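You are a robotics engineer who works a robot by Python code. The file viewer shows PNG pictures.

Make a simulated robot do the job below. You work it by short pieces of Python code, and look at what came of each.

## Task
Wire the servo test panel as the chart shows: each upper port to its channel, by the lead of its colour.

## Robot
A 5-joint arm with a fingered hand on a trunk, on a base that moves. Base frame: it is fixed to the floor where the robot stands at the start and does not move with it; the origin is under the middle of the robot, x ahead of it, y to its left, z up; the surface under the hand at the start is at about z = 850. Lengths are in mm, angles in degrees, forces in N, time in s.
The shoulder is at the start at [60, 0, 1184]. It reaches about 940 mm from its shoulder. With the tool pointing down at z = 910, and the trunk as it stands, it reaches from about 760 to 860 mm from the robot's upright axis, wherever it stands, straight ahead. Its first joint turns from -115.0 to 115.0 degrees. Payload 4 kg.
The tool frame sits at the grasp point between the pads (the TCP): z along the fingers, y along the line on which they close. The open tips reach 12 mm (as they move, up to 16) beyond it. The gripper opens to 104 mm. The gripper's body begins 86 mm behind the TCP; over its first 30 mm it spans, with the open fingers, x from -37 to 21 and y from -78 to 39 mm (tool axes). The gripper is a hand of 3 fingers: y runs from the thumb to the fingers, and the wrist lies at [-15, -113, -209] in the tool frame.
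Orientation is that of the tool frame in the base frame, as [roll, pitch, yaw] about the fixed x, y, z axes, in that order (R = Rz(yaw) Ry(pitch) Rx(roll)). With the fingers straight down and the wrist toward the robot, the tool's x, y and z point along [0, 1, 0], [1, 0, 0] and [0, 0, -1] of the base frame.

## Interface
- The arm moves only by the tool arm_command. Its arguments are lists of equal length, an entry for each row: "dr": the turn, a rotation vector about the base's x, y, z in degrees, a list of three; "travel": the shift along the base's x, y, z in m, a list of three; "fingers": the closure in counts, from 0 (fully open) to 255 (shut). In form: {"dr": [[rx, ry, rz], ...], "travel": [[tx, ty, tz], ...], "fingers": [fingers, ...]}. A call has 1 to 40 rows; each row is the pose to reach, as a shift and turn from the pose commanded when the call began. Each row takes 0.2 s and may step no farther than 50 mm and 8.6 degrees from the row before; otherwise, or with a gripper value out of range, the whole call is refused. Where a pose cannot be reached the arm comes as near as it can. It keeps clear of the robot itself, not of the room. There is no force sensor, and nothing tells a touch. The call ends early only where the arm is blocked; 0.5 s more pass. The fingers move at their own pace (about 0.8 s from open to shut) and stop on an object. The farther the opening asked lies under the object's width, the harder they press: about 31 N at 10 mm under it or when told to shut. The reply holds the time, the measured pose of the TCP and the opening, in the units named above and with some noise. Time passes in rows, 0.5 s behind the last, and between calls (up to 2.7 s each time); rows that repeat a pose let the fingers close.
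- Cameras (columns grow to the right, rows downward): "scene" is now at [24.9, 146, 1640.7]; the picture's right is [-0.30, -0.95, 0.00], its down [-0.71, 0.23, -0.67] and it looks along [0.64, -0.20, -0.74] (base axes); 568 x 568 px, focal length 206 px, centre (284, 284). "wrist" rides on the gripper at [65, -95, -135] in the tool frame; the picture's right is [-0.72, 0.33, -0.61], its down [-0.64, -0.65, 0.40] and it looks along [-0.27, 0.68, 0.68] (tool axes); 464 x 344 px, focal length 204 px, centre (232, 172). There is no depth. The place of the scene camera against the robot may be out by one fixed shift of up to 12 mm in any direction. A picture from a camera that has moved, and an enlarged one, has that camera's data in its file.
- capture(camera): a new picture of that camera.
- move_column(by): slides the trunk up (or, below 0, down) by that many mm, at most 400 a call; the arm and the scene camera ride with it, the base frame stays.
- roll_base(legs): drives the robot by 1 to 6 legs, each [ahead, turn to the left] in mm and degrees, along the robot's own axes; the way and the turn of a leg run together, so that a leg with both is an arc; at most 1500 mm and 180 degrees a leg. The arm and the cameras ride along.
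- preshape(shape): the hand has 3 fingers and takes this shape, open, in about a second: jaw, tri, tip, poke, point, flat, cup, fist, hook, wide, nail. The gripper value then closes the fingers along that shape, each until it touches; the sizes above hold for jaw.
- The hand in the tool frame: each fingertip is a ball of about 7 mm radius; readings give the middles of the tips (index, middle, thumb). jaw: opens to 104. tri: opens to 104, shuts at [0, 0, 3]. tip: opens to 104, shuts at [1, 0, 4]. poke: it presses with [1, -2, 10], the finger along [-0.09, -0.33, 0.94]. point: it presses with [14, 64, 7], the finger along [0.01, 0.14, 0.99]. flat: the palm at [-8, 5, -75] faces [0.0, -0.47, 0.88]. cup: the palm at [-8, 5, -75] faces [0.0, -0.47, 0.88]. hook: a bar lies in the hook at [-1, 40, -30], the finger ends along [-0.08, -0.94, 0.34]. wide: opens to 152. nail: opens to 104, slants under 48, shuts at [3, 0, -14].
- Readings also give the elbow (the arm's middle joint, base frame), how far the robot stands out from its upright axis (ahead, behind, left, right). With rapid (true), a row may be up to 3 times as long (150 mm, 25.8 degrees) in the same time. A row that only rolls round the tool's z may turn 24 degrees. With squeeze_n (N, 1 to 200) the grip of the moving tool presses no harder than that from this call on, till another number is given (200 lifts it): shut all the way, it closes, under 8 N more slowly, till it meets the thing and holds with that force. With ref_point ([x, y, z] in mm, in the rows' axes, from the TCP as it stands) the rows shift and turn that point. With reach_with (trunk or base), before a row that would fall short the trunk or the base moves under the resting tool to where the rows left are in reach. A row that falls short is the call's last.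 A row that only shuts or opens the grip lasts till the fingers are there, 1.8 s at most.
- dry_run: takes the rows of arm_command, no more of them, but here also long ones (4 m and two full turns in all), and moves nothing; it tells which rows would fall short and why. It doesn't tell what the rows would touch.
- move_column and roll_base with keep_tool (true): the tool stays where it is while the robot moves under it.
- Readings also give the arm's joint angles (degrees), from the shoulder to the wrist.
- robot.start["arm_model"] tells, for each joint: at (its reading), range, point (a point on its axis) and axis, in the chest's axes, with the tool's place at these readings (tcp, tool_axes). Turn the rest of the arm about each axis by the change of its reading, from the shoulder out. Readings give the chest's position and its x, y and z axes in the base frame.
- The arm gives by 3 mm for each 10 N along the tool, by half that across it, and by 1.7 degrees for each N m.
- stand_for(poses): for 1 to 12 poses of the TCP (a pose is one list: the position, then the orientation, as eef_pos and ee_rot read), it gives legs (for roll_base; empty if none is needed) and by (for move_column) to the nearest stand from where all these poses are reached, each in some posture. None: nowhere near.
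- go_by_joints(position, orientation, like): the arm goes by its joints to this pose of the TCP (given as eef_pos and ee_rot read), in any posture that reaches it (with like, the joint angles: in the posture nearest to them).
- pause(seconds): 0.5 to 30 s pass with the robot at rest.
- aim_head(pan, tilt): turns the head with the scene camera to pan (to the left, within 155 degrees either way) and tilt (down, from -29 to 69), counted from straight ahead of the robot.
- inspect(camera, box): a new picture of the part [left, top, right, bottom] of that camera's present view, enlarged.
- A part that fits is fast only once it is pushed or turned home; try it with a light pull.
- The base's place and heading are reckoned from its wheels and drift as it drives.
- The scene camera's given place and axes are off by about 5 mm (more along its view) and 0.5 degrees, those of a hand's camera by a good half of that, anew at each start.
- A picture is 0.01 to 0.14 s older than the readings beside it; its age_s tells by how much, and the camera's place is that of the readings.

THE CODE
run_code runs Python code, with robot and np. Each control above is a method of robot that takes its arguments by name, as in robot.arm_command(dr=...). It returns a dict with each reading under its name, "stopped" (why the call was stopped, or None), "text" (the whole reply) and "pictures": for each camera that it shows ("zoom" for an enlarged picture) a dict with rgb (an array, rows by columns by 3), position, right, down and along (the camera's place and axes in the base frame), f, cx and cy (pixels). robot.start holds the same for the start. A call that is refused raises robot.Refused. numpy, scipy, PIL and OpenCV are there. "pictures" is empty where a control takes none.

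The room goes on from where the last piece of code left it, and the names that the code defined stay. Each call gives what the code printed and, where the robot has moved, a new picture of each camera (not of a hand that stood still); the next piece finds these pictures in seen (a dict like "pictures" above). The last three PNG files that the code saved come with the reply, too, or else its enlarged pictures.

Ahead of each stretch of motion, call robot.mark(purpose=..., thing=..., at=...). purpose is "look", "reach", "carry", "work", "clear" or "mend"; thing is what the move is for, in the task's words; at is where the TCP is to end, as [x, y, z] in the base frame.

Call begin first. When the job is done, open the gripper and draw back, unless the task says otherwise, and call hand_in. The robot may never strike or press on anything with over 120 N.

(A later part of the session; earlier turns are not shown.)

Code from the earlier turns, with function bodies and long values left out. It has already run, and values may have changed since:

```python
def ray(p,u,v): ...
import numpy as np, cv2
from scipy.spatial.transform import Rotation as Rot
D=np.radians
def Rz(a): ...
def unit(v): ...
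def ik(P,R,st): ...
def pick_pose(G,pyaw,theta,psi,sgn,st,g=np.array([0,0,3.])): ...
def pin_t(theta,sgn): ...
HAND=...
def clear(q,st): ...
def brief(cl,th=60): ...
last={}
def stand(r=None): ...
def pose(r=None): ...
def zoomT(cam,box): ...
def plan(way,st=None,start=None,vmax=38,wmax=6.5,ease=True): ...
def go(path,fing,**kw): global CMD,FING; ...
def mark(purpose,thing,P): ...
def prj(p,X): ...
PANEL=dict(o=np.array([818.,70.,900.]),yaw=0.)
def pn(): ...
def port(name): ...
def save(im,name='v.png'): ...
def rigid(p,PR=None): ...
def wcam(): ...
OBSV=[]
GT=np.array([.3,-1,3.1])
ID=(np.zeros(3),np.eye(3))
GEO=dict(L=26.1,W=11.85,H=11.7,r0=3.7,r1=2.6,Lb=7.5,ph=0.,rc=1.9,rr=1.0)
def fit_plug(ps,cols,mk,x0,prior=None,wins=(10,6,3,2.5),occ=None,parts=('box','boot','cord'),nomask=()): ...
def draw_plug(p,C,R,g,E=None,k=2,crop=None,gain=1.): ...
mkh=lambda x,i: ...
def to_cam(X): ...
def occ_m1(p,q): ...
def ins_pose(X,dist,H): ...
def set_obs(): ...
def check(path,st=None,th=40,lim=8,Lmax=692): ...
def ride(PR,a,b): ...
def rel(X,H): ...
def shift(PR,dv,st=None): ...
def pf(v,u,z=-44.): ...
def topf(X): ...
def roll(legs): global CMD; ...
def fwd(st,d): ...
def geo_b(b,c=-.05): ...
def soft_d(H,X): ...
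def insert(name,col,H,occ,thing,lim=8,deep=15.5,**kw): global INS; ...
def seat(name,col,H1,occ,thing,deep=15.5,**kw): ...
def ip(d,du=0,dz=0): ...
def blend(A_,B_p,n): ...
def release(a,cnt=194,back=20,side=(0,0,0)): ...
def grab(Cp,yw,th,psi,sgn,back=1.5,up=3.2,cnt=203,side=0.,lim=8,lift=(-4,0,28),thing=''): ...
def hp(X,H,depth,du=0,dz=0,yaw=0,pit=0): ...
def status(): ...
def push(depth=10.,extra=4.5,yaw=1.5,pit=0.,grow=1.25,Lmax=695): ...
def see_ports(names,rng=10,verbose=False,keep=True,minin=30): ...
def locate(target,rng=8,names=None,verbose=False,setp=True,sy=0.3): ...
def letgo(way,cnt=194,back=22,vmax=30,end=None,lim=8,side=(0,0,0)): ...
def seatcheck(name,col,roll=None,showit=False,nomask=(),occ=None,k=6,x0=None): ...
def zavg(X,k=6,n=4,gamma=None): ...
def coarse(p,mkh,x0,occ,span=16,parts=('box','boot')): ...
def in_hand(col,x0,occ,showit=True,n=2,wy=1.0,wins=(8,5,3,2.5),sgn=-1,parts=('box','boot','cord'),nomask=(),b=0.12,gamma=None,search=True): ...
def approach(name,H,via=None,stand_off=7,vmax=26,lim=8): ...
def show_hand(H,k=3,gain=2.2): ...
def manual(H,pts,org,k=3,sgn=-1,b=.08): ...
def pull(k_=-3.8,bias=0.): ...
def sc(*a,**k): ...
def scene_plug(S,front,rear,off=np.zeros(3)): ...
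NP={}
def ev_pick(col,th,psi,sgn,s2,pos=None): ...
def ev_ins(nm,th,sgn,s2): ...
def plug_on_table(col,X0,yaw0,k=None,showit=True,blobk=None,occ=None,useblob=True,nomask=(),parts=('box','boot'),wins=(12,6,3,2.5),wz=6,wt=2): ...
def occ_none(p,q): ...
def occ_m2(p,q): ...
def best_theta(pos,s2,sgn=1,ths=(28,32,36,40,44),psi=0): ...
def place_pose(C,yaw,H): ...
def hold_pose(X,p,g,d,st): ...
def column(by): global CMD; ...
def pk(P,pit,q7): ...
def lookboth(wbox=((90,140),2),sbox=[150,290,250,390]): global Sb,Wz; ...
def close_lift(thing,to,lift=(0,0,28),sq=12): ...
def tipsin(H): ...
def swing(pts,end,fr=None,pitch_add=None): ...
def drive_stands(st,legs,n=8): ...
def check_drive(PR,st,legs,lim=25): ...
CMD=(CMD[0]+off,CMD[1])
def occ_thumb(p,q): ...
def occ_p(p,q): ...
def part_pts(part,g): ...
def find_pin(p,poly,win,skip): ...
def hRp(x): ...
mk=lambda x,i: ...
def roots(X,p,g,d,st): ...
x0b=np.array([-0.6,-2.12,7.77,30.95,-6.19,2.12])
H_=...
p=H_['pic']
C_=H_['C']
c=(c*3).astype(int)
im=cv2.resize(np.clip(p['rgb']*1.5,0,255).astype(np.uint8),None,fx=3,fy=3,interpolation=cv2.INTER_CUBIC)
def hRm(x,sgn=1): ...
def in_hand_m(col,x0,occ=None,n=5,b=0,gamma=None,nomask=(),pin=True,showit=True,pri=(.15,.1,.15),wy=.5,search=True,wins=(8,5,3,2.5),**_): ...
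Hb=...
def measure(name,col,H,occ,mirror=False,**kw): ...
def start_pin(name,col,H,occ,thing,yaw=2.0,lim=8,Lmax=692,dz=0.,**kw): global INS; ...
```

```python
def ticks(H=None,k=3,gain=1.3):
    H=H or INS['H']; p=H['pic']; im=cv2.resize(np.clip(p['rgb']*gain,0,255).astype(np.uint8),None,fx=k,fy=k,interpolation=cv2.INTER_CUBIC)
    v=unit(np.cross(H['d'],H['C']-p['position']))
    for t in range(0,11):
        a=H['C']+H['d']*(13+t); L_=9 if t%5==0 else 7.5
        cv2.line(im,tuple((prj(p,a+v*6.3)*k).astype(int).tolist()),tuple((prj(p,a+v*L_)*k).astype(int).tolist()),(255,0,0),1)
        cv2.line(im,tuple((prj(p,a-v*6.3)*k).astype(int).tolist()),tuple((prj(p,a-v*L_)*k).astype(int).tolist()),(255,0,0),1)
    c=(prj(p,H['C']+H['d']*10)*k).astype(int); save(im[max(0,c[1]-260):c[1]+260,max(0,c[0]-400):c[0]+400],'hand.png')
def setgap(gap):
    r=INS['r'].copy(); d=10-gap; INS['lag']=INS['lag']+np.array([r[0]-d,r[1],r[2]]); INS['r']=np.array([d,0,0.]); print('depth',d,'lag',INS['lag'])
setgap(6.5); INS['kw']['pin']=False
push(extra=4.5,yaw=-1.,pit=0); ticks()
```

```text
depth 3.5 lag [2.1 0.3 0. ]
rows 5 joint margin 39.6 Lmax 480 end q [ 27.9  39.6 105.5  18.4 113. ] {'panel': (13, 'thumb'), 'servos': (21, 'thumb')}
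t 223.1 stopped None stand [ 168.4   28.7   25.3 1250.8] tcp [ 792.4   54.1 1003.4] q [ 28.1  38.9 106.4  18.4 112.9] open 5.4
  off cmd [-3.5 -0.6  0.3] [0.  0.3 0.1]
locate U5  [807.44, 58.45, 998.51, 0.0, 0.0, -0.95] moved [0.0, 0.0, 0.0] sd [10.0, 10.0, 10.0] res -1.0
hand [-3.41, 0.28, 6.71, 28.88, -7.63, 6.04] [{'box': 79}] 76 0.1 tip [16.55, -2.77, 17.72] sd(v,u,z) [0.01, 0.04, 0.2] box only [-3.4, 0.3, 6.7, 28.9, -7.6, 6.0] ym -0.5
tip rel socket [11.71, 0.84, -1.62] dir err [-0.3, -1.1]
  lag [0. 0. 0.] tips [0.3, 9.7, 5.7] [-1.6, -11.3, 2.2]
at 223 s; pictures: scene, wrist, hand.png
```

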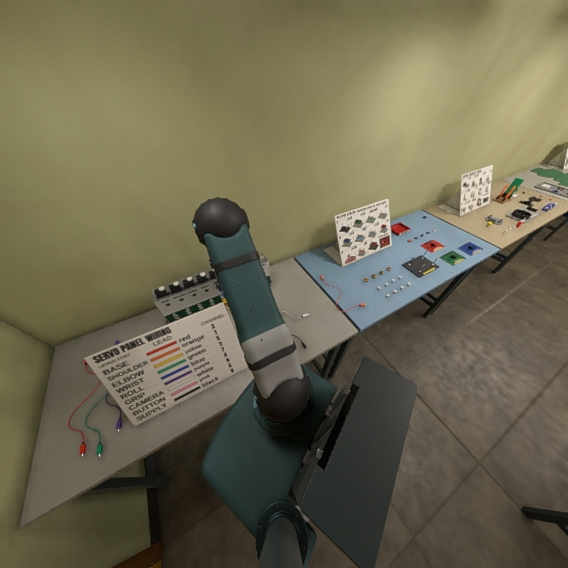

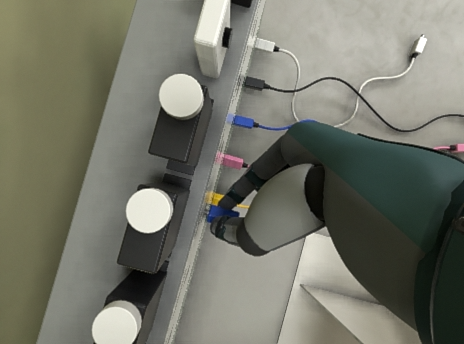

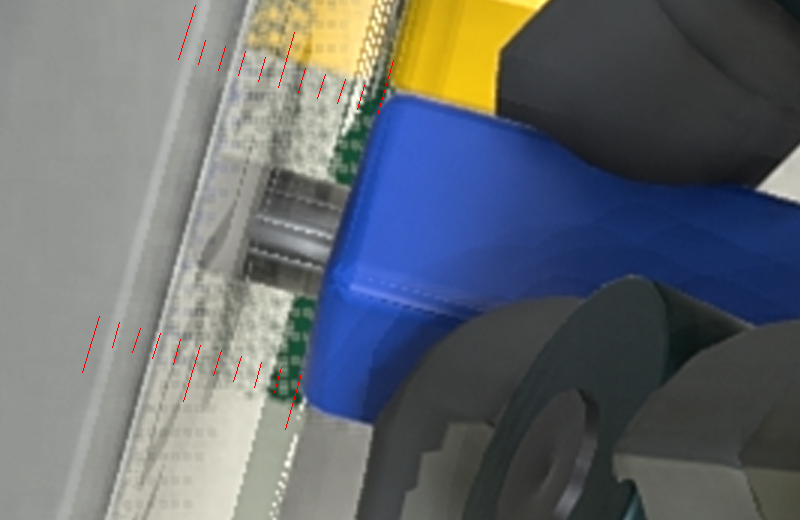

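```python
def avgread(n=24):
    rs=[robot.inspect(camera='wrist',box=[200,180,260,225]) for _ in range(n)]
    if 'eef_pos' not in rs[0]: print(rs[0].keys()); return
    P=np.array([pose(r)[0] for r in rs]); Rv=np.array([Rot.from_matrix(pose(r)[1]@CMD[1].T).as_rotvec(degrees=True) for r in rs]); t=np.array([r['fingertips'] for r in rs]); c=np.array([stand(r) for r in rs])
    print('off',(P.mean(0)-CMD[0]).round(2).tolist(),'sd',P.std(0).round(2).tolist(),'rot',Rv.mean(0).round(2).tolist(),'tips',t.mean(0)[[0,2]].round(1).tolist(),t.std(0)[0].round(1),'stand',c.mean(0).round(2),'t',rs[0]['t'],rs[-1]['t'])
    return P.mean(0)-CMD[0],Rv.mean(0),t.mean(0)
avgread()
print(OBSV[-1][1][0])
```

```text
dict_keys(['stopped', 'text', '7.64 times; it has an f, cx and cy of its own', 'pictures'])
[ 758.5   52.1 1005.3]
at 223 s; pictures: 1183_zoom.png, 1184_zoom.png, 1185_zoom.png
```

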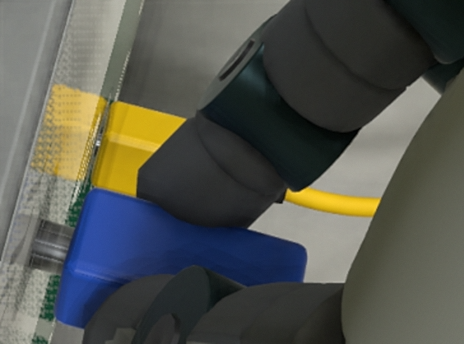

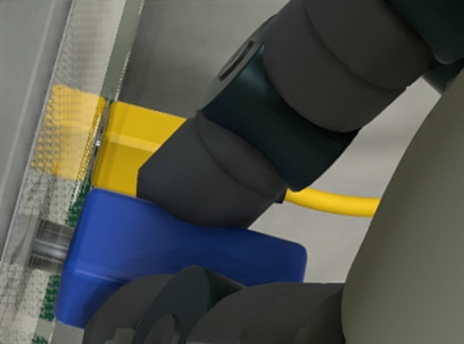

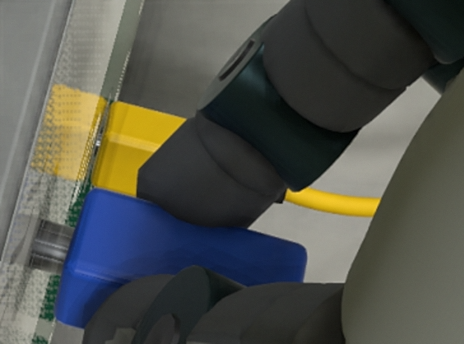

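```python
rs=[robot.capture(camera='wrist') for _ in range(6)]
print(rs[0].keys())
for r in rs: print(r.get('eef_pos'),r.get('t'),np.round(r['pictures']['wrist']['position'],2))
save(cv2.resize(rs[0]['pictures']['wrist']['rgb'],None,fx=2,fy=2,interpolation=cv2.INTER_CUBIC),'w.png')
```

```text
dict_keys(['stopped', 'text', 'taken', 'pictures'])
None None [ 750.3 -272.2 1179.3]
None None [ 750.3 -272.2 1179.3]
None None [ 750.3 -272.2 1179.3]
None None [ 750.3 -272.2 1179.3]
None None [ 750.3 -272.2 1179.3]
None None [ 750.3 -272.2 1179.3]
at 223 s; pictures: w.png
```

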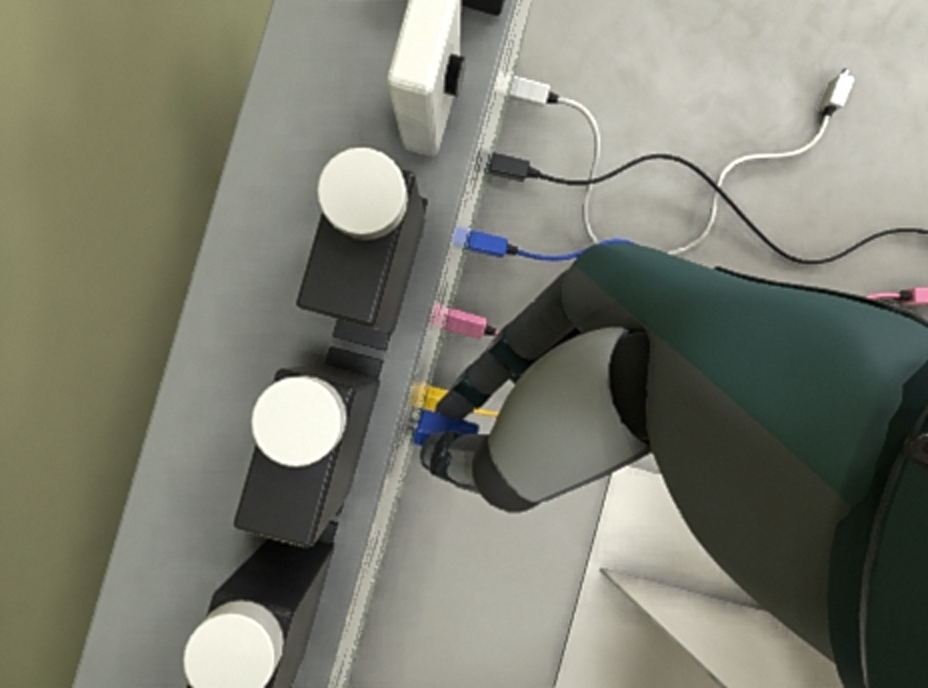

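```python
setgap(3.9)
def push2(extra=5.5,du=None,dz=None,yaw=0.,pit=0.,sq=None,Lmax=695,step=1.6):
    X,H,r_,lag=INS['X'],INS['H'],INS['r'],INS['lag']; du=lag[1] if du is None else du; dz=lag[2] if dz is None else dz
    d0=r_[0]+lag[0]; d1=10+extra; n=max(2,int(np.ceil((d1-d0)/step)))
    path=([CMD] if sq else [])+blend(CMD,hp(X,H,d1,du=du,dz=dz,yaw=yaw,pit=pit),n)
    check(path,lim=INS['lim'],Lmax=Lmax); mark("work",INS['thing'],path[-1][0]); go(path,255,**({'squeeze_n':sq} if sq else {})); return status()
push2(extra=6,du=.9,dz=-1.3,yaw=-.3,pit=.5,sq=16); ticks()
```

```text
depth 6.1 lag [ 5.6  0.8 -1.6]
rows 4 joint margin 41.3 Lmax 480 end q [ 27.9  39.6 105.7  16.5 113. ] {'panel': (10, 'thumb'), 'servos': (18, 'thumb')}
t 224.2 stopped None stand [ 168.3   28.9   25.3 1250.8] tcp [ 796.2   53.6 1004.1] q [ 28.1  39.2 106.5  16.8 112.8] open 5.3
  off cmd [-3.9 -1.2  1.3] [-0.1  0.5 -0.1]
locate U5  [807.44, 58.45, 998.51, 0.0, 0.0, -0.95] moved [0.0, 0.0, 0.0] sd [10.0, 10.0, 10.0] res -1.0
hand [-2.42, -1.13, 5.28, 32.38, -5.8, 5.69] [{'box': 48}] 45 0.11 tip [16.91, -3.46, 17.53] sd(v,u,z) [0.02, 0.06, 0.31] box only [-2.4, -1.1, 5.3, 32.4, -5.8, 5.7] ym -0.6
tip rel socket [16.3, 1.15, -0.61] dir err [0.7, -3.3]
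  lag [0. 0. 0.] tips [0.9, 9.8, 5.2] [-1.4, -11.7, 2.1]
at 224 s; pictures: scene, wrist, hand.png
```

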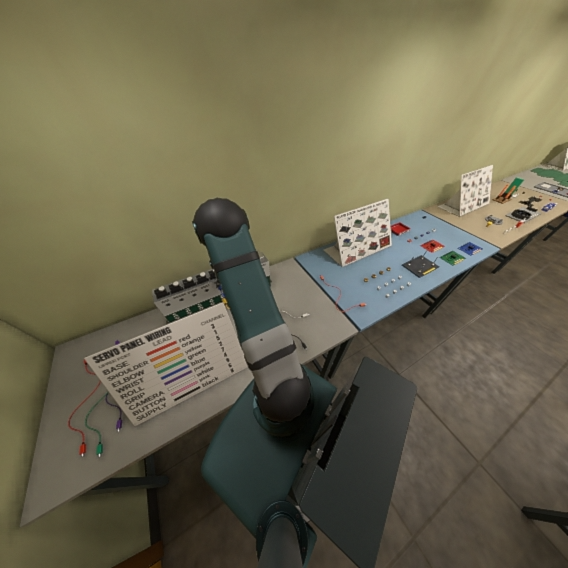

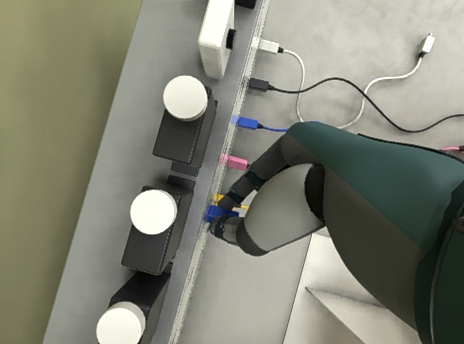

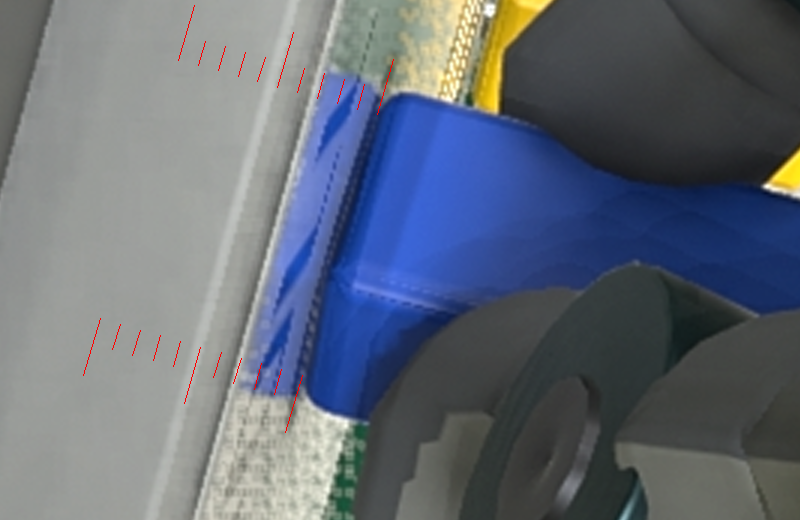

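```python
setgap(0.0)
pull(k_=-4.2); ticks()
```

```text
depth 10.0 lag [ 6.3  1.2 -0.6]
t 225.1 stopped None stand [ 170.7   30.2   25.3 1251.9] tcp [ 791.5   54.7 1004.3] q [ 28.2  38.4 108.2  15.2 112.7] open 5.2
  off cmd [1.9 0.8 1. ] [-0.1 -0.   0.2]
locate U5  [807.44, 58.45, 998.51, 0.0, 0.0, -0.95] moved [0.0, 0.0, 0.0] sd [10.0, 10.0, 10.0] res -1.0
hand [-0.47, -1.45, 7.27, 27.21, -6.65, 7.92] [{'box': 84}] 77 0.19 tip [19.85, -4.11, 17.72] sd(v,u,z) [0.01, 0.04, 0.2] box only [-0.5, -1.4, 7.3, 27.2, -6.6, 7.9] ym -1.0
tip rel socket [8.51, -0.53, 1.08] dir err [-2.1, 1.1]
  lag [0. 0. 0.] tips [0.9, 9.8, 5.2] [0.6, -12.4, 2.1]
SLIPPED?
at 225 s; pictures: scene, wrist, hand.png
```

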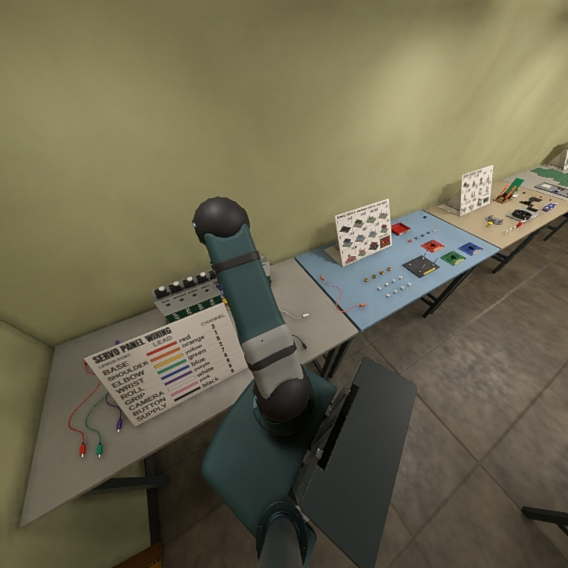

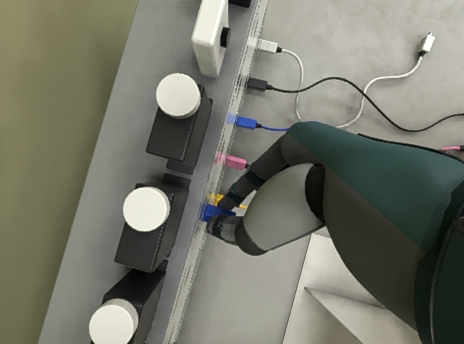

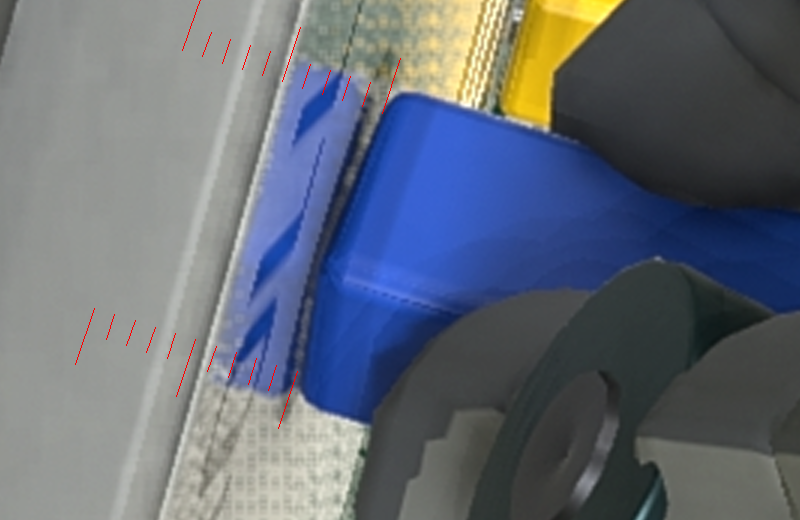

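```python
Wt=rigid(dict(f=204.1,cx=232.,cy=172.),ID)
def onx(uv,x):
    o,d=ray(Wt,uv[0]/2,uv[1]/2); return o+d*(x-o[0])/d[0]
for nm,uv,x in [('tip',(455,408),1),('dip',(478,380),2),('pip',(510,358),3),('mid',(545,325),4),('kn',(585,290),5),('ttip',(440,455),0),('tip',(490,470),0),('tm',(625,380),0)]:
    X_=onx(uv,x); print(nm,X_.round(1),'mm/px2 %.2f'%((X_-Wt['position'])@Wt['along']/408))
im=cv2.resize(seen['wrist']['rgb'],None,fx=2,fy=2,interpolation=cv2.INTER_CUBIC)
for c,r,n in HAND:
    c=np.array(c,float); d=(c-Wt['position'])@Wt['along']
    if d>30: cv2.circle(im,tuple((prj(Wt,c)*2).astype(int).tolist()),int(r*408/d),(255,0,0),1)
for t in last['fingertips']:
    c=np.array(t); d=(c-Wt['position'])@Wt['along']; cv2.circle(im,tuple((prj(Wt,c)*2).astype(int).tolist()),int(7*408/d),(0,255,255),1)
save(im,'w.png')
```

```text
tip [1.  9.  0.3] mm/px2 0.43
dip [  2.   19.2 -11.7] mm/px2 0.43
pip [  3.   20.6 -32.2] mm/px2 0.40
mid [  4.   28.1 -49.8] mm/px2 0.38
kn [  5.   34.  -68.4] mm/px2 0.36
ttip [  0.  -15.2  -2.4] mm/px2 0.39
tip [  0.  -30.3 -38.4] mm/px2 0.30
tm [  0.  -14.4 -84. ] mm/px2 0.25
at 225 s; pictures: w.png
```

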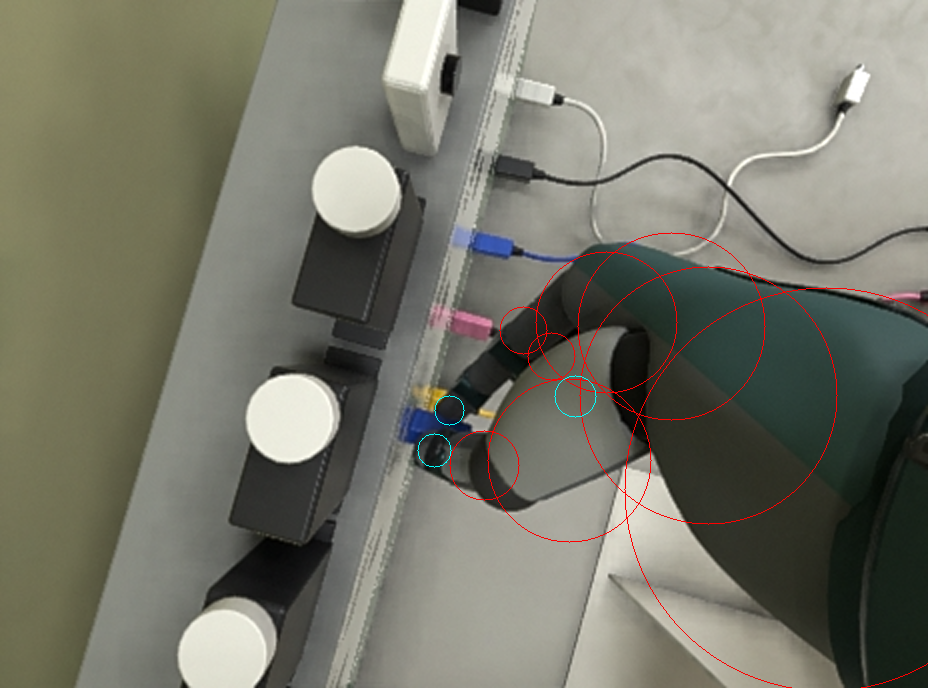

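```python
FING_IDX=[((1,9.5,4),7),((2,18,-11),7.5),((3,23,-32),8),((4,29,-50),9.5),((5,34,-68),12)]
FING_TH=[((0,-12,2),7),((0,-24,-18),9),((0,-31,-38),12)]
def fine_pts(openby=0):
    o=[]
    for ch,s in ((FING_IDX,1),(FING_TH,-1)):
        for i in range(len(ch)-1):
            for t in np.linspace(0,1,5):
                c=(1-t)*np.array(ch[i][0],float)+t*np.array(ch[i+1][0],float); c[1]+=s*openby*np.clip((c[2]+70)/70,0,1); o.append((c,(1-t)*ch[i][1]+t*ch[i+1][1]))
    return o
def nb_clear(PR,names,openby=0):
    P,R=PR; out={}
    for nm in names:
        A=port(nm); segs=[(A-pn()*t,8.) for t in (4,12,20)]+[(A-pn()*t,4.) for t in (28,33)]; cord=[(A-pn()*(34+t)-[0,0,t*t/90],2.) for t in (5,15,25,35)]
        f=lambda S_:min(np.linalg.norm(P+R@c-a)-r-ra for c,r in fine_pts(openby) for a,ra in S_)
        out[nm]=(round(f(segs)),round(f(cord)))
    return out
def Hgen(th,sgn):
    d=pin_t(th,sgn); return dict(d=d,tip=np.array([0,-.5,3.5])+3.3*np.array([-sgn*np.sin(D(th)),0,np.cos(D(th))])+24.5*d)
for sgn in (1,-1):
    for th in (24,28,36,44):
        H_=Hgen(th,sgn)
        for nm,nb in (('U8',('U7','U9')),('U6',('U5','U7'))):
            PR=hp(port(nm),H_,10); print(sgn,th,nm,nb_clear(PR,nb),nb_clear(PR,nb,4),brief(clear(ik(*PR,stand())[0],stand()),30))
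```

```text
1 24 U8 {'U7': (34, 45), 'U9': (9, 16)} {'U7': (31, 43), 'U9': (6, 15)} {'panel': (17, 'finger'), 'servos': (25, 'finger')}
1 24 U6 {'U5': (35, 46), 'U7': (6, 13)} {'U5': (32, 44), 'U7': (4, 12)} {'panel': (17, 'finger'), 'servos': (25, 'finger')}
1 28 U8 {'U7': (34, 45), 'U9': (9, 15)} {'U7': (31, 43), 'U9': (7, 14)} {'panel': (20, 'finger'), 'servos': (28, 'finger')}
1 28 U6 {'U5': (35, 46), 'U7': (6, 11)} {'U5': (32, 44), 'U7': (4, 10)} {'panel': (20, 'finger'), 'servos': (28, 'finger')}
1 36 U8 {'U7': (34, 44), 'U9': (10, 13)} {'U7': (31, 42), 'U9': (8, 11)} {'panel': (25, 'finger')}
1 36 U6 {'U5': (35, 46), 'U7': (6, 7)} {'U5': (33, 44), 'U7': (4, 6)} {'panel': (25, 'finger')}
1 44 U8 {'U7': (34, 43), 'U9': (10, 11)} {'U7': (31, 41), 'U9': (8, 9)} {}
1 44 U6 {'U5': (36, 46), 'U7': (5, 5)} {'U5': (33, 44), 'U7': (4, 3)} {}
-1 24 U8 {'U7': (2, 4), 'U9': (36, 47)} {'U7': (0, 3), 'U9': (34, 46)} {'panel': (10, 'finger'), 'servos': (18, 'finger')}
-1 24 U6 {'U5': (5, 7), 'U7': (35, 47)} {'U5': (4, 6), 'U7': (33, 45)} {'panel': (10, 'finger'), 'servos': (18, 'finger')}
-1 28 U8 {'U7': (1, 2), 'U9': (37, 48)} {'U7': (0, 0), 'U9': (34, 46)} {'panel': (13, 'finger'), 'servos': (21, 'finger')}
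-1 28 U6 {'U5': (4, 6), 'U7': (36, 47)} {'U5': (3, 4), 'U7': (33, 45)} {'panel': (13, 'finger'), 'servos': (21, 'finger')}
-1 36 U8 {'U7': (2, -2), 'U9': (37, 48)} {'U7': (1, -3), 'U9': (35, 47)} {'panel': (19, 'finger'), 'servos': (27, 'finger')}
-1 36 U6 {'U5': (5, 4), 'U7': (36, 47)} {'U5': (3, 2), 'U7': (34, 45)} {'panel': (19, 'finger'), 'servos': (27, 'finger')}
-1 44 U8 {'U7': (7, -5), 'U9': (38, 49)} {'U7': (7, -5), 'U9': (37, 48)} {'panel': (25, 'finger')}
-1 44 U6 {'U5': (7, 0), 'U7': (37, 47)} {'U5': (6, -1), 'U7': (35, 46)} {'panel': (25, 'finger')}
at 225 s; pictures: none, as the robot has not moved
```

```python
S=zoomT('scene',[270,290,350,370]); print(prj(S,pf(*NP['k'][0])),prj(S,pf(*NP['p'][0])),prj(S,pf(*NP['w'][0])))
im=cv2.resize(S['rgb'],None,fx=1.6,fy=1.6,interpolation=cv2.INTER_CUBIC)
for k in 'kpw':
    cv2.circle(im,tuple((prj(S,pf(*NP[k][0]))*1.6).astype(int).tolist()),4,(255,0,0),1)
save(im,'s.png')
for th in (36,40,44,48): print(th,ev_pick('k',th,0,1,stand()),ev_ins('U9',th,1,stand()),'|',ev_pick('p',th,0,1,stand()),ev_ins('U8',th,1,stand()))
```

```text
[254.8 405. ] [168.2 417.9] [260.9 190.8]
36 k mis  10.5 L 519 mar  42 panel (183, 'fore') U9 L 475 mar  35 {'panel': (24, 'thumb'), 'servos': (32, 'thumb')} | p mis   6.7 L 501 mar  42 chart (129, 'knuckle') U8 L 459 mar  32 {'panel': (24, 'finger'), 'servos': (32, 'finger')}
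40 k mis   8.2 L 532 mar  45 panel (177, 'fore') U9 L 464 mar  33 {'panel': (26, 'thumb'), 'servos': (34, 'thumb')} | p mis   4.4 L 513 mar  46 chart (128, 'knuckle') U8 L 448 mar  29 {'panel': (26, 'finger'), 'servos': (34, 'finger')}
44 k mis   6.1 L 544 mar  42 panel (172, 'fore') U9 L 454 mar  31 {'panel': (28, 'thumb')} | p mis   2.3 L 525 mar  45 chart (128, 'knuckle') U8 L 439 mar  27 {'panel': (29, 'finger')}
48 k mis   4.2 L 556 mar  38 panel (167, 'fore') U9 L 446 mar  29 {'panel': (30, 'thumb')} | p mis   0.4 L 538 mar  41 panel (123, 'fore') U8 L 430 mar  26 {'panel': (30, 'thumb')}
at 225 s; pictures: s.png
```

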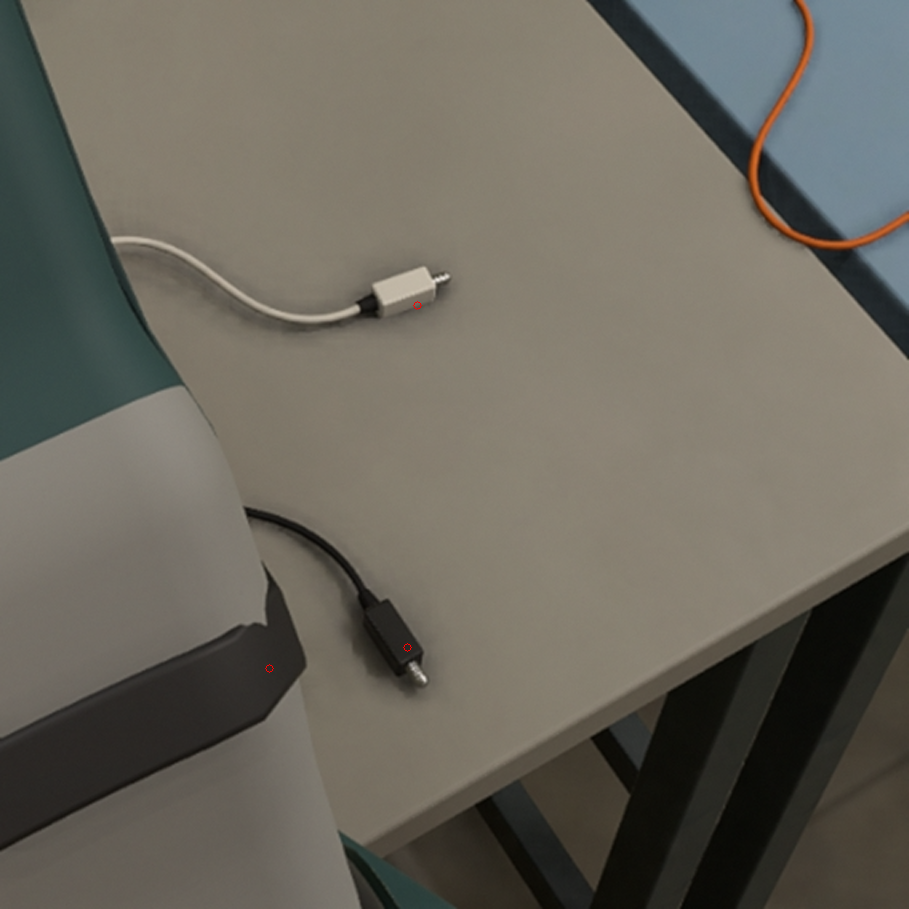

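```python
(v,u),yw=NP['k']; yw+=PANEL['yaw']; G=pf(v,u,-44)
hov=pick_pose(G+Rz(yw)@np.array([-18,0,42]),yw,44,0,1,stand(),GT)[:2]
INS['neutral']=shift(CMD,pn()*1.0)
way=swing([(740,10,1060),(640,-65,1065),(520,-140,1000)],hov,fr=[.06,.42,.82])+[hov]
a=INS['neutral']; b=shift(a,-a[1][:,2]*22); tail=plan([b]+way,start=a,vmax=36,wmax=7.8); path=[a,a]+tail; check(path)
print([nb_clear(PR,['U5'],4)['U5'] for PR in path[:7]])
mark("clear","blue plug",path[5][0]); go(path[:6],194)
mark("reach","black lead's free plug",hov[0]); go(path[6:],199)
```

```text
rows 34 joint margin 33.2 Lmax 538 end q [  63.9   66.5   91.4   77.  -121.9] {'panel': (20, 'thumb'), 'servos': (27, 'thumb')}
[(0, 18), (0, 18), (8, 18), (39, 40), (68, 68), (84, 81), (96, 92)]
t 226.8 stopped None stand [ 170.5   29.    25.3 1251.8] tcp [ 727.4    1.6 1063.2] q [ 35.4  26.5 113.7  28.   91.8] open 26.3
  off cmd [-0.7  0.8  2.2] [-0.  -0.2  0.1]
t 232.9 stopped None stand [ 170.2   28.9   25.3 1251.8] tcp [ 439.  -163.6  899.5] q [  63.7   66.4   91.6   76.9 -121.9] open 21.1
  off cmd [-0.6  0.3  1. ] [-0.   0.1  0.2]
at 233 s; pictures: scene, wrist
```

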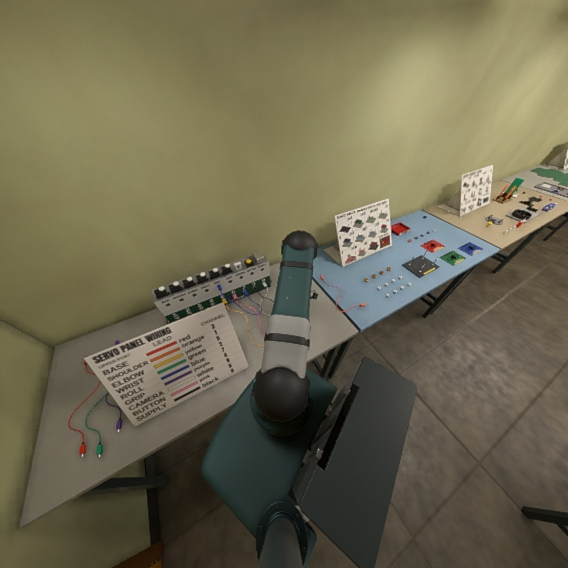

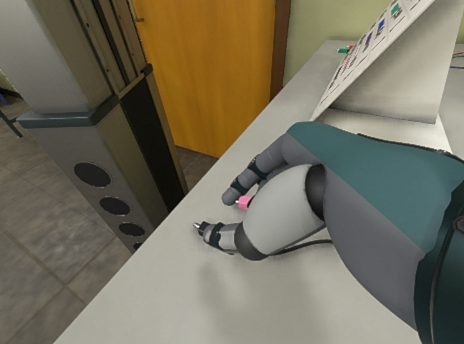

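```python
S=zoomT('scene',[195,265,295,365]); save(cv2.resize(np.clip(S['rgb']*1.3,0,255),None,fx=1.6,fy=1.6,interpolation=cv2.INTER_CUBIC),'s.png')
p=zavg(G,6,4); Rk=Rz(yw)
save(draw_plug(p,G,Rk,GEO,None,k=2,gain=1.4),'a.png')
print(G,yw,wcam()['position'])
```

```text
[ 419.4 -165.4  854.5] -179.61010014404786 [ 499.9 -248.2 1038.1]
at 233 s; pictures: s.png, a.png
```

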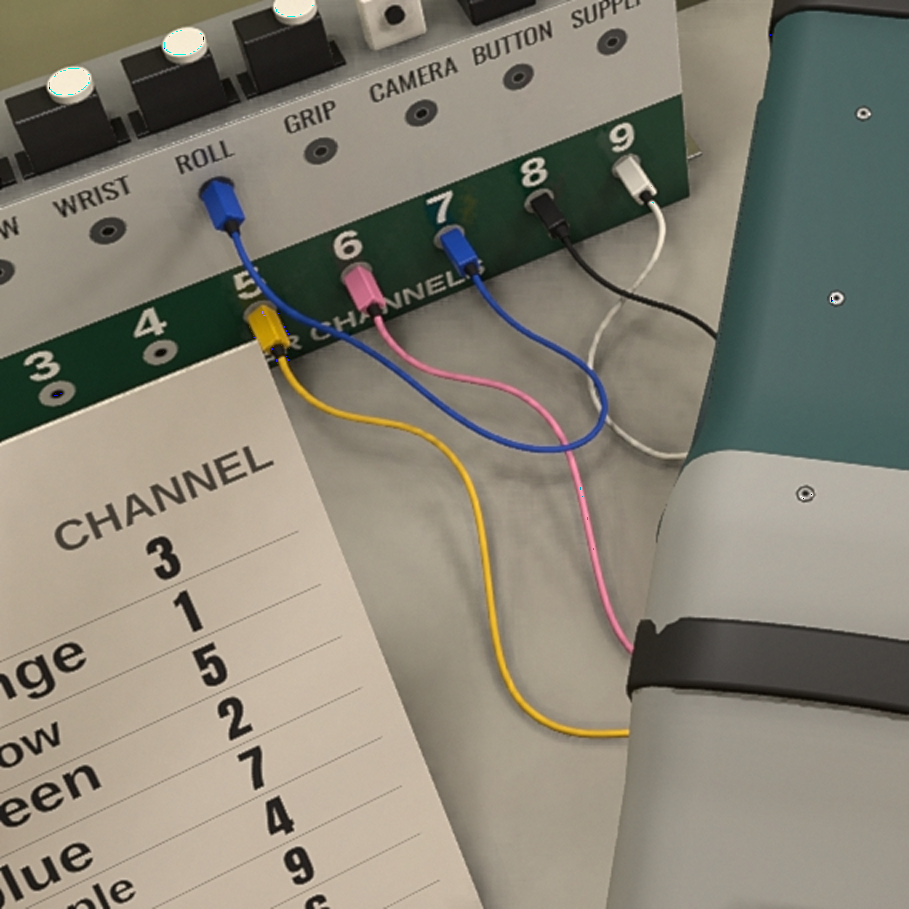

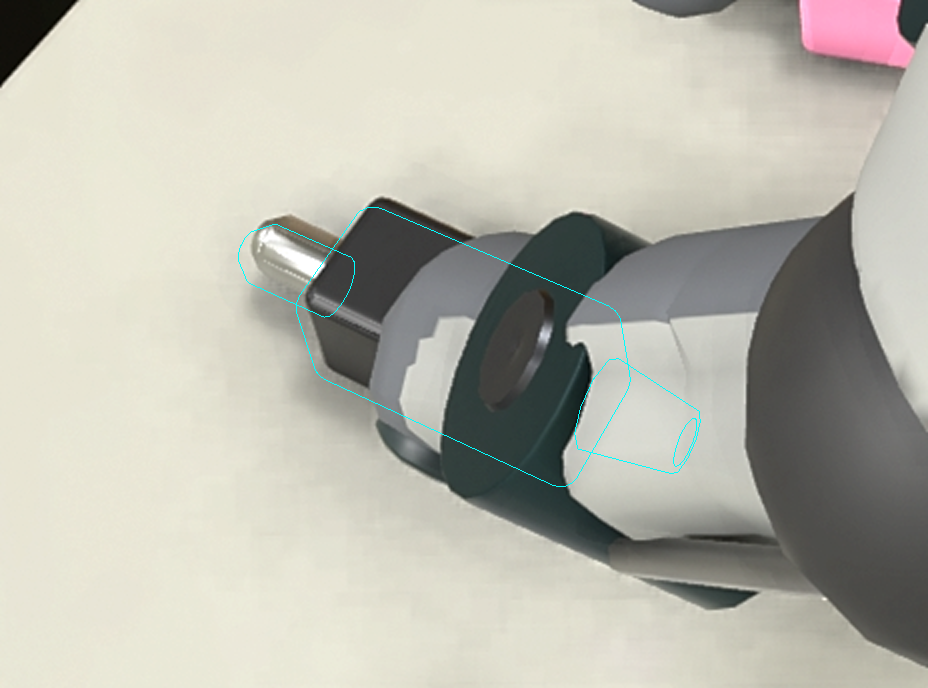

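```python
def occ_poly(poly2x):
    P_=(np.array(poly2x,np.float32)/2).reshape(-1,1,2)
    return lambda p,q: cv2.pointPolygonTest(P_,tuple(map(float,q)),True)>-3
def fit_table(p,col,X,yaw0,occ,parts=('box','pin'),nomask=('box',),wins=(10,6,3,2.5),wz=6,wt=2,wyaw=.1):
    zt=PANEL['o'][2]-50
    mk=lambda x,i:(np.array([x[0],x[1],zt+6+x[3]]),Rot.from_euler('ZYX',[x[2],x[4],x[5]],degrees=True).as_matrix(),GEO)
    x,inf=fit_plug([p],col,mk,[X[0],X[1],yaw0,0,0,0],prior=lambda x:[(x[3]-.3)*wz,x[4]*wt,x[5]*wt,(x[2]-yaw0)*wyaw],parts=parts,occ=occ,nomask=nomask,wins=wins)
    print('plug',col,x.round(2).tolist(),inf['cnt'],inf['inl'],inf['med'],'panel frame',topf(mk(x,0)[0]))
    save(draw_plug(p,*mk(x,0),inf['E'][0],k=2,crop=260,gain=1.3),'plug.png'); return mk(x,0)[0],x[2]
Ck,yk=fit_table(p,'k',G+[1,.5,0],yw,occ_poly([(370,420),(370,370),(385,310),(420,262),(470,234),(560,210),(900,200),(900,680),(400,680)]))
```

```text
plug k [419.85, -164.68, -181.01, 0.32, 0.29, 0.21] [{'box': 66, 'pin': 29}] 95 0.19 panel frame [-383.9 -229.5  -43.7]
at 233 s; pictures: plug.png
```

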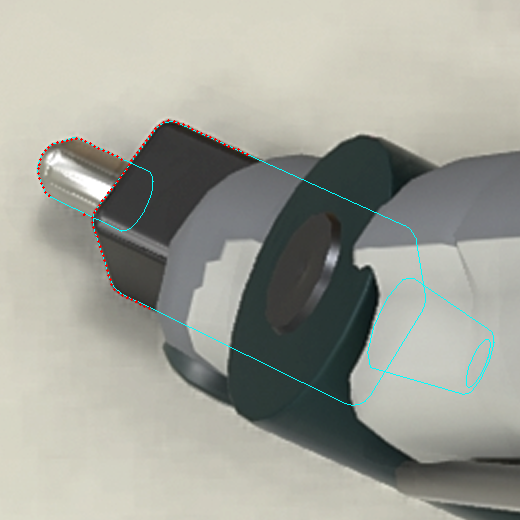

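```python
grab(Ck,yk,45,0,1,back=1.8,up=2.4,cnt=199,thing="black lead's free plug")
```

```text
mis 7.7
rows 6 joint margin 38.4 Lmax 547 end q [  65.5   72.2   89.    74.4 -121. ] {'table': (18, 'finger')}
t 234.5 stopped None stand [ 170.1   29.    25.3 1251.9] tcp [ 425.  -164.1  862. ] q [  65.4   72.    88.9   74.7 -121.3] open 21.7
  off cmd [ 1.1 -0.7  2.8] [ 0.2 -0.2  0.2]
[[-0.8, 17.3, 4.6], [-8.5, -3.5, -46.7], [0.8, -18.9, 3.3]]
at 235 s; pictures: scene, wrist, tips.png
```

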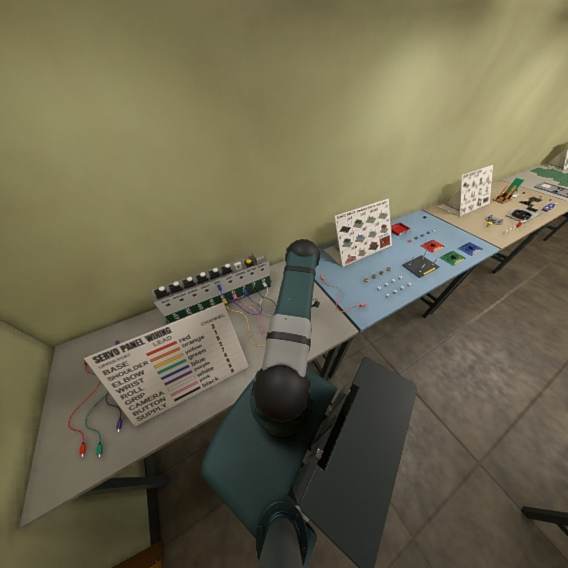

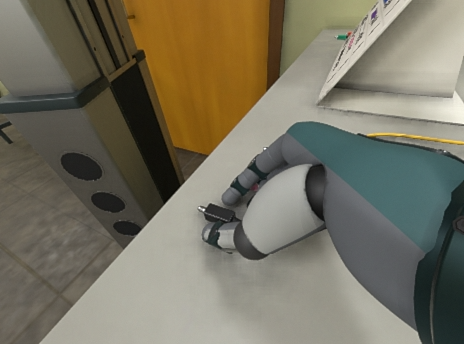

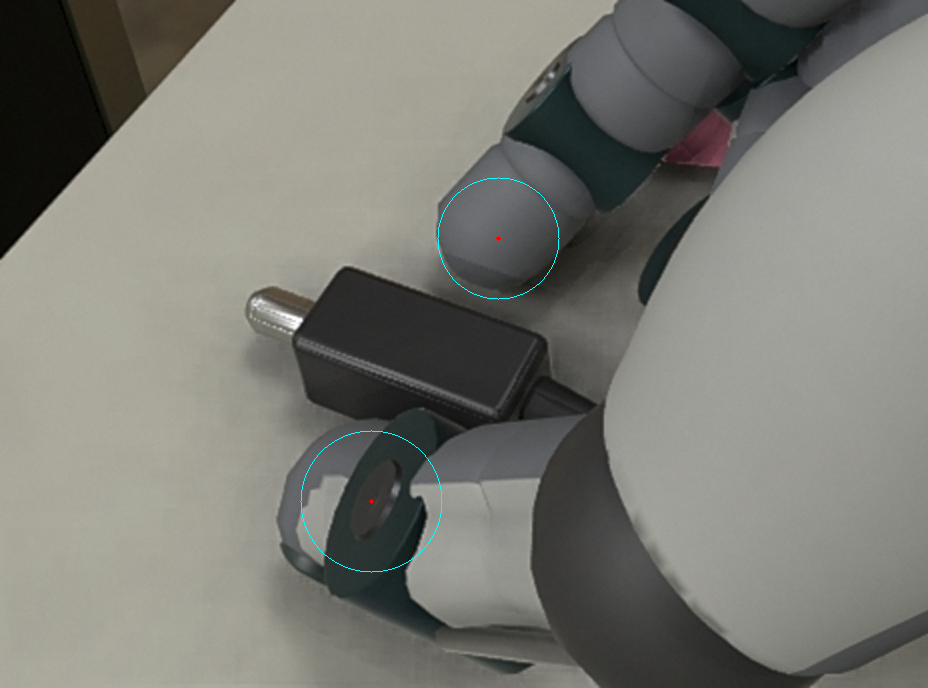

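```python
p=zavg(Ck,6,4)
zt=PANEL['o'][2]-50
C2,y2=fit_table(p,'k',Ck,yk,occ_thumb,wz=.3,wt=1,parts=('box','pin'))
R2=Rz(y2); print('tips in plug frame',[(R2.T@(CMD[0]+CMD[1]@np.array(t)-C2)).round(1) for t in (last['fingertips'][0],last['fingertips'][2])])
```

```text
plug k [419.38, -164.85, -180.93, -0.14, 0.76, 0.36] [{'box': 64, 'pin': 38}] 102 0.26 panel frame [-384.3 -229.7  -44.1]
tips in plug frame [array([  0.4, -18.3,   1. ]), array([-4.1, 17.6,  3.1])]
at 235 s; pictures: plug.png
```

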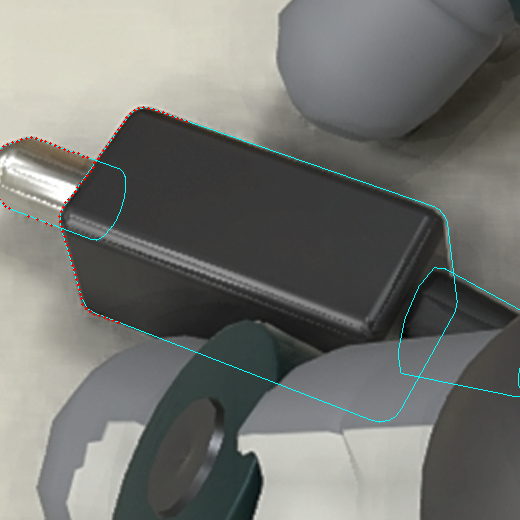

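```python
Cin=CMD[1].T@(C2-CMD[0])
close_lift("black lead's second plug to SUPPLY",port('U9')-pn()*45,sq=13)
x0=np.r_[Cin,45,-5,0]; print(x0)
KMK=dict(nomask=('box',),gamma=.9,b=0.03)
Hk=in_hand_m('k',x0,**KMK); tipsin(Hk)
```

```text
t 235.2 stopped None stand [ 170.1   29.1   25.3 1251.8] tcp [ 425.5 -163.7  861. ] q [  65.4   71.9   89.    74.7 -121.3] open 5.9
  off cmd [ 1.6 -0.2  1.8] [ 0.1 -0.1  0.3]
[0.9, 12.8, 5.3] [2.2, -11.5, 3.7]
t 236.7 stopped None stand [ 170.2   29.    25.3 1251.8] tcp [ 424.8 -165.1  888.3] q [  65.5   67.8   92.1   75.7 -121. ] open 6.4
  off cmd [ 0.8 -1.7  1.1] [-0.1 -0.  -0.1]
[1.1, 11.4, 4.0] [1.4, -11.0, 2.5]
[-0.1 -0.9  6.7 45.  -5.   0. ]
hand [-2.09, 1.75, 6.96, 45.16, 2.02, -0.04] [{'box': 80, 'pin': 31}] 108 0.21 tip [14.12, 2.56, 23.26] sd(v,u,z) [0.07, 0.06, 0.1] box only [-1.5, 2.3, 6.3, 54.3, 1.6, 0.3] ym 0.5
tips in plug frame [array([ 0.5,  9.6, -4.3]), array([ -1.2, -12.7,  -5.6])]
at 237 s; pictures: scene, wrist, hand.png
```

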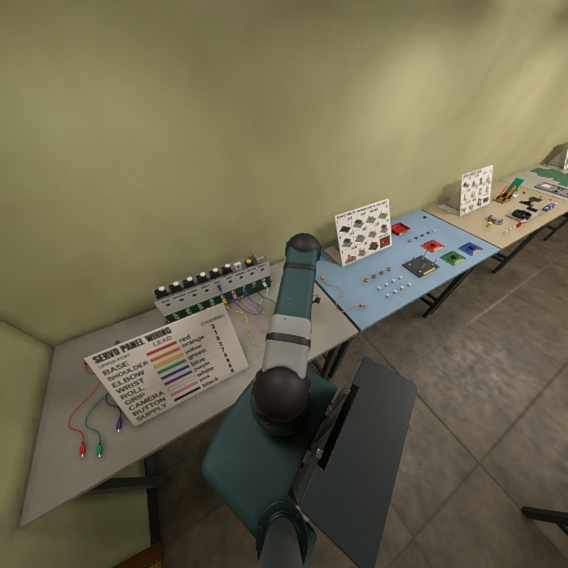

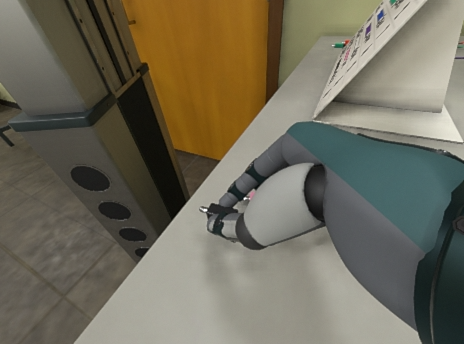

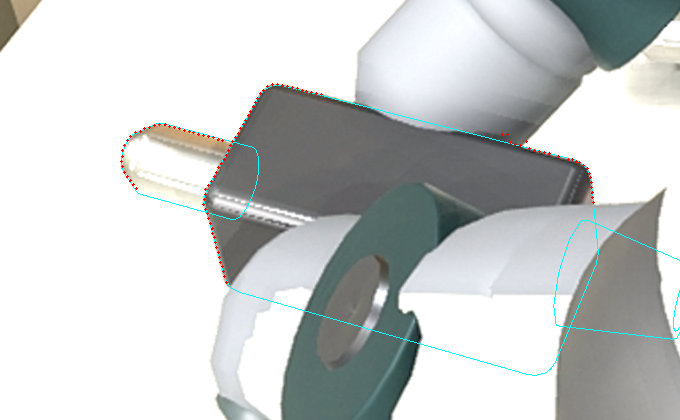

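```python
x0=np.array([-1.5,.7,5.6,45,1.5,0])
for b in (0,-.05):
    Hk=in_hand_m('k',x0,nomask=('box',),b=b,n=8,wy=.05,search=False,wins=(4,3,2.5)); tipsin(Hk)
```

```text
hand [-1.73, 1.23, 6.22, 45.23, 2.27, 0.68] [{'box': 80, 'pin': 47}] 126 0.21 tip [14.45, 2.14, 22.54] sd(v,u,z) [0.06, 0.06, 0.1] box only [-1.8, 1.4, 6.4, 44.5, 1.8, 0.4] ym 0.5
tips in plug frame [array([ 0.8, 10.1, -3.7]), array([ -0.9, -12.3,  -4.7])]
hand [-1.46, 0.85, 5.64, 45.5, 2.41, 0.83] [{'box': 80, 'pin': 47}] 126 0.23 tip [14.64, 1.82, 22.04] sd(v,u,z) [0.06, 0.06, 0.1] box only [-1.6, 1.0, 5.9, 44.5, 1.8, 0.6] ym 0.5
tips in plug frame [array([ 1.1, 10.5, -3.1]), array([ -0.7, -11.9,  -4.1])]
at 237 s; pictures: hand.png
```

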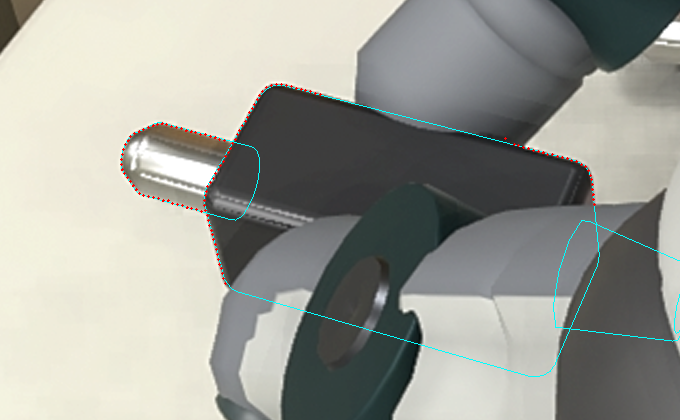

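```python
X=port('U9'); end=ins_pose(X,20,Hk)
way=swing([(450,-160,940),(525,-140,1012),(620,-135,1042),(710,-155,1026)],end,fr=[.1,.38,.68,.9])+[end]
path=plan(way,vmax=34,wmax=7.6); check(path,lim=15)
A8=port('L8')-pn()*34
print([int(np.linalg.norm(P+R@(Hk['C']-Hk['d']*21)-A8)) for P,R in path[::4]])
mark("carry","black lead's second plug to SUPPLY",end[0])
go(path,255); print(last['fingertips'])
locate('U9',rng=8,verbose=True)
Hk0=Hk; Hk=in_hand_m('k',Hk['x'],nomask=('box',),b=-.05,n=8); rel(port('U9'),Hk)
```

```text
rows 31 joint margin 25.8 Lmax 529 end q [ 51.   39.8 118.8 -19.5  88.1] {}
[329, 299, 278, 261, 245, 220, 182, 133]
t 243.6 stopped None stand [ 170.    29.    25.3 1251.8] tcp [ 757.8 -161.2 1004.5] q [ 51.   39.7 118.8 -19.4  88.3] open 6.8
  off cmd [0.1 1.1 1.2] [-0.  -0.1 -0.2]
[[1.1, 11.4, 4.0], [-7.2, -2.8, -58.6], [2.2, -10.8, 2.5]]
L7 [185.3 311.5] [805.62, -51.77, 900.97] r 8.95 sc 0.35 inl 49 False
L8 [200.7 263.4] [804.72, -105.99, 901.24] r 8.81 sc 0.18 inl 48 False
L9 [214.2 221.3] [803.89, -156.28, 908.23] r 8.37 sc 0.40 inl 8 False
U7 [127.2 341.6] [805.62, -51.93, 1000.52] r 9.13 sc 0.73 inl 40 True
U8 [156.4 265.5] [804.71, -106.72, 1000.59] r 8.93 sc 0.91 inl 60 True
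U9 [180.3 203.2] [803.81, -161.23, 1000.61] r 8.98 sc 0.90 inl 70 True
locate U9 U7U8U9 [804.75, -161.43, 999.05, 0.24, -0.0, -0.78] moved [0.94, 0.09, 0.55] sd [0.17, 0.04, 0.28] res 0.2
hand [-1.05, 0.91, 6.09, 44.78, 4.85, 2.9] [{'box': 74, 'pin': 46}] 120 0.24 tip [15.21, 2.85, 22.23] sd(v,u,z) [0.08, 0.02, 0.16] box only [-0.9, 0.7, 5.8, 45.5, 5.1, 3.1] ym 0.6
tip rel socket [-20.36, -1.14, -0.75] dir err [-2.5, -0.4]
at 244 s; pictures: scene, wrist, hand.png
```

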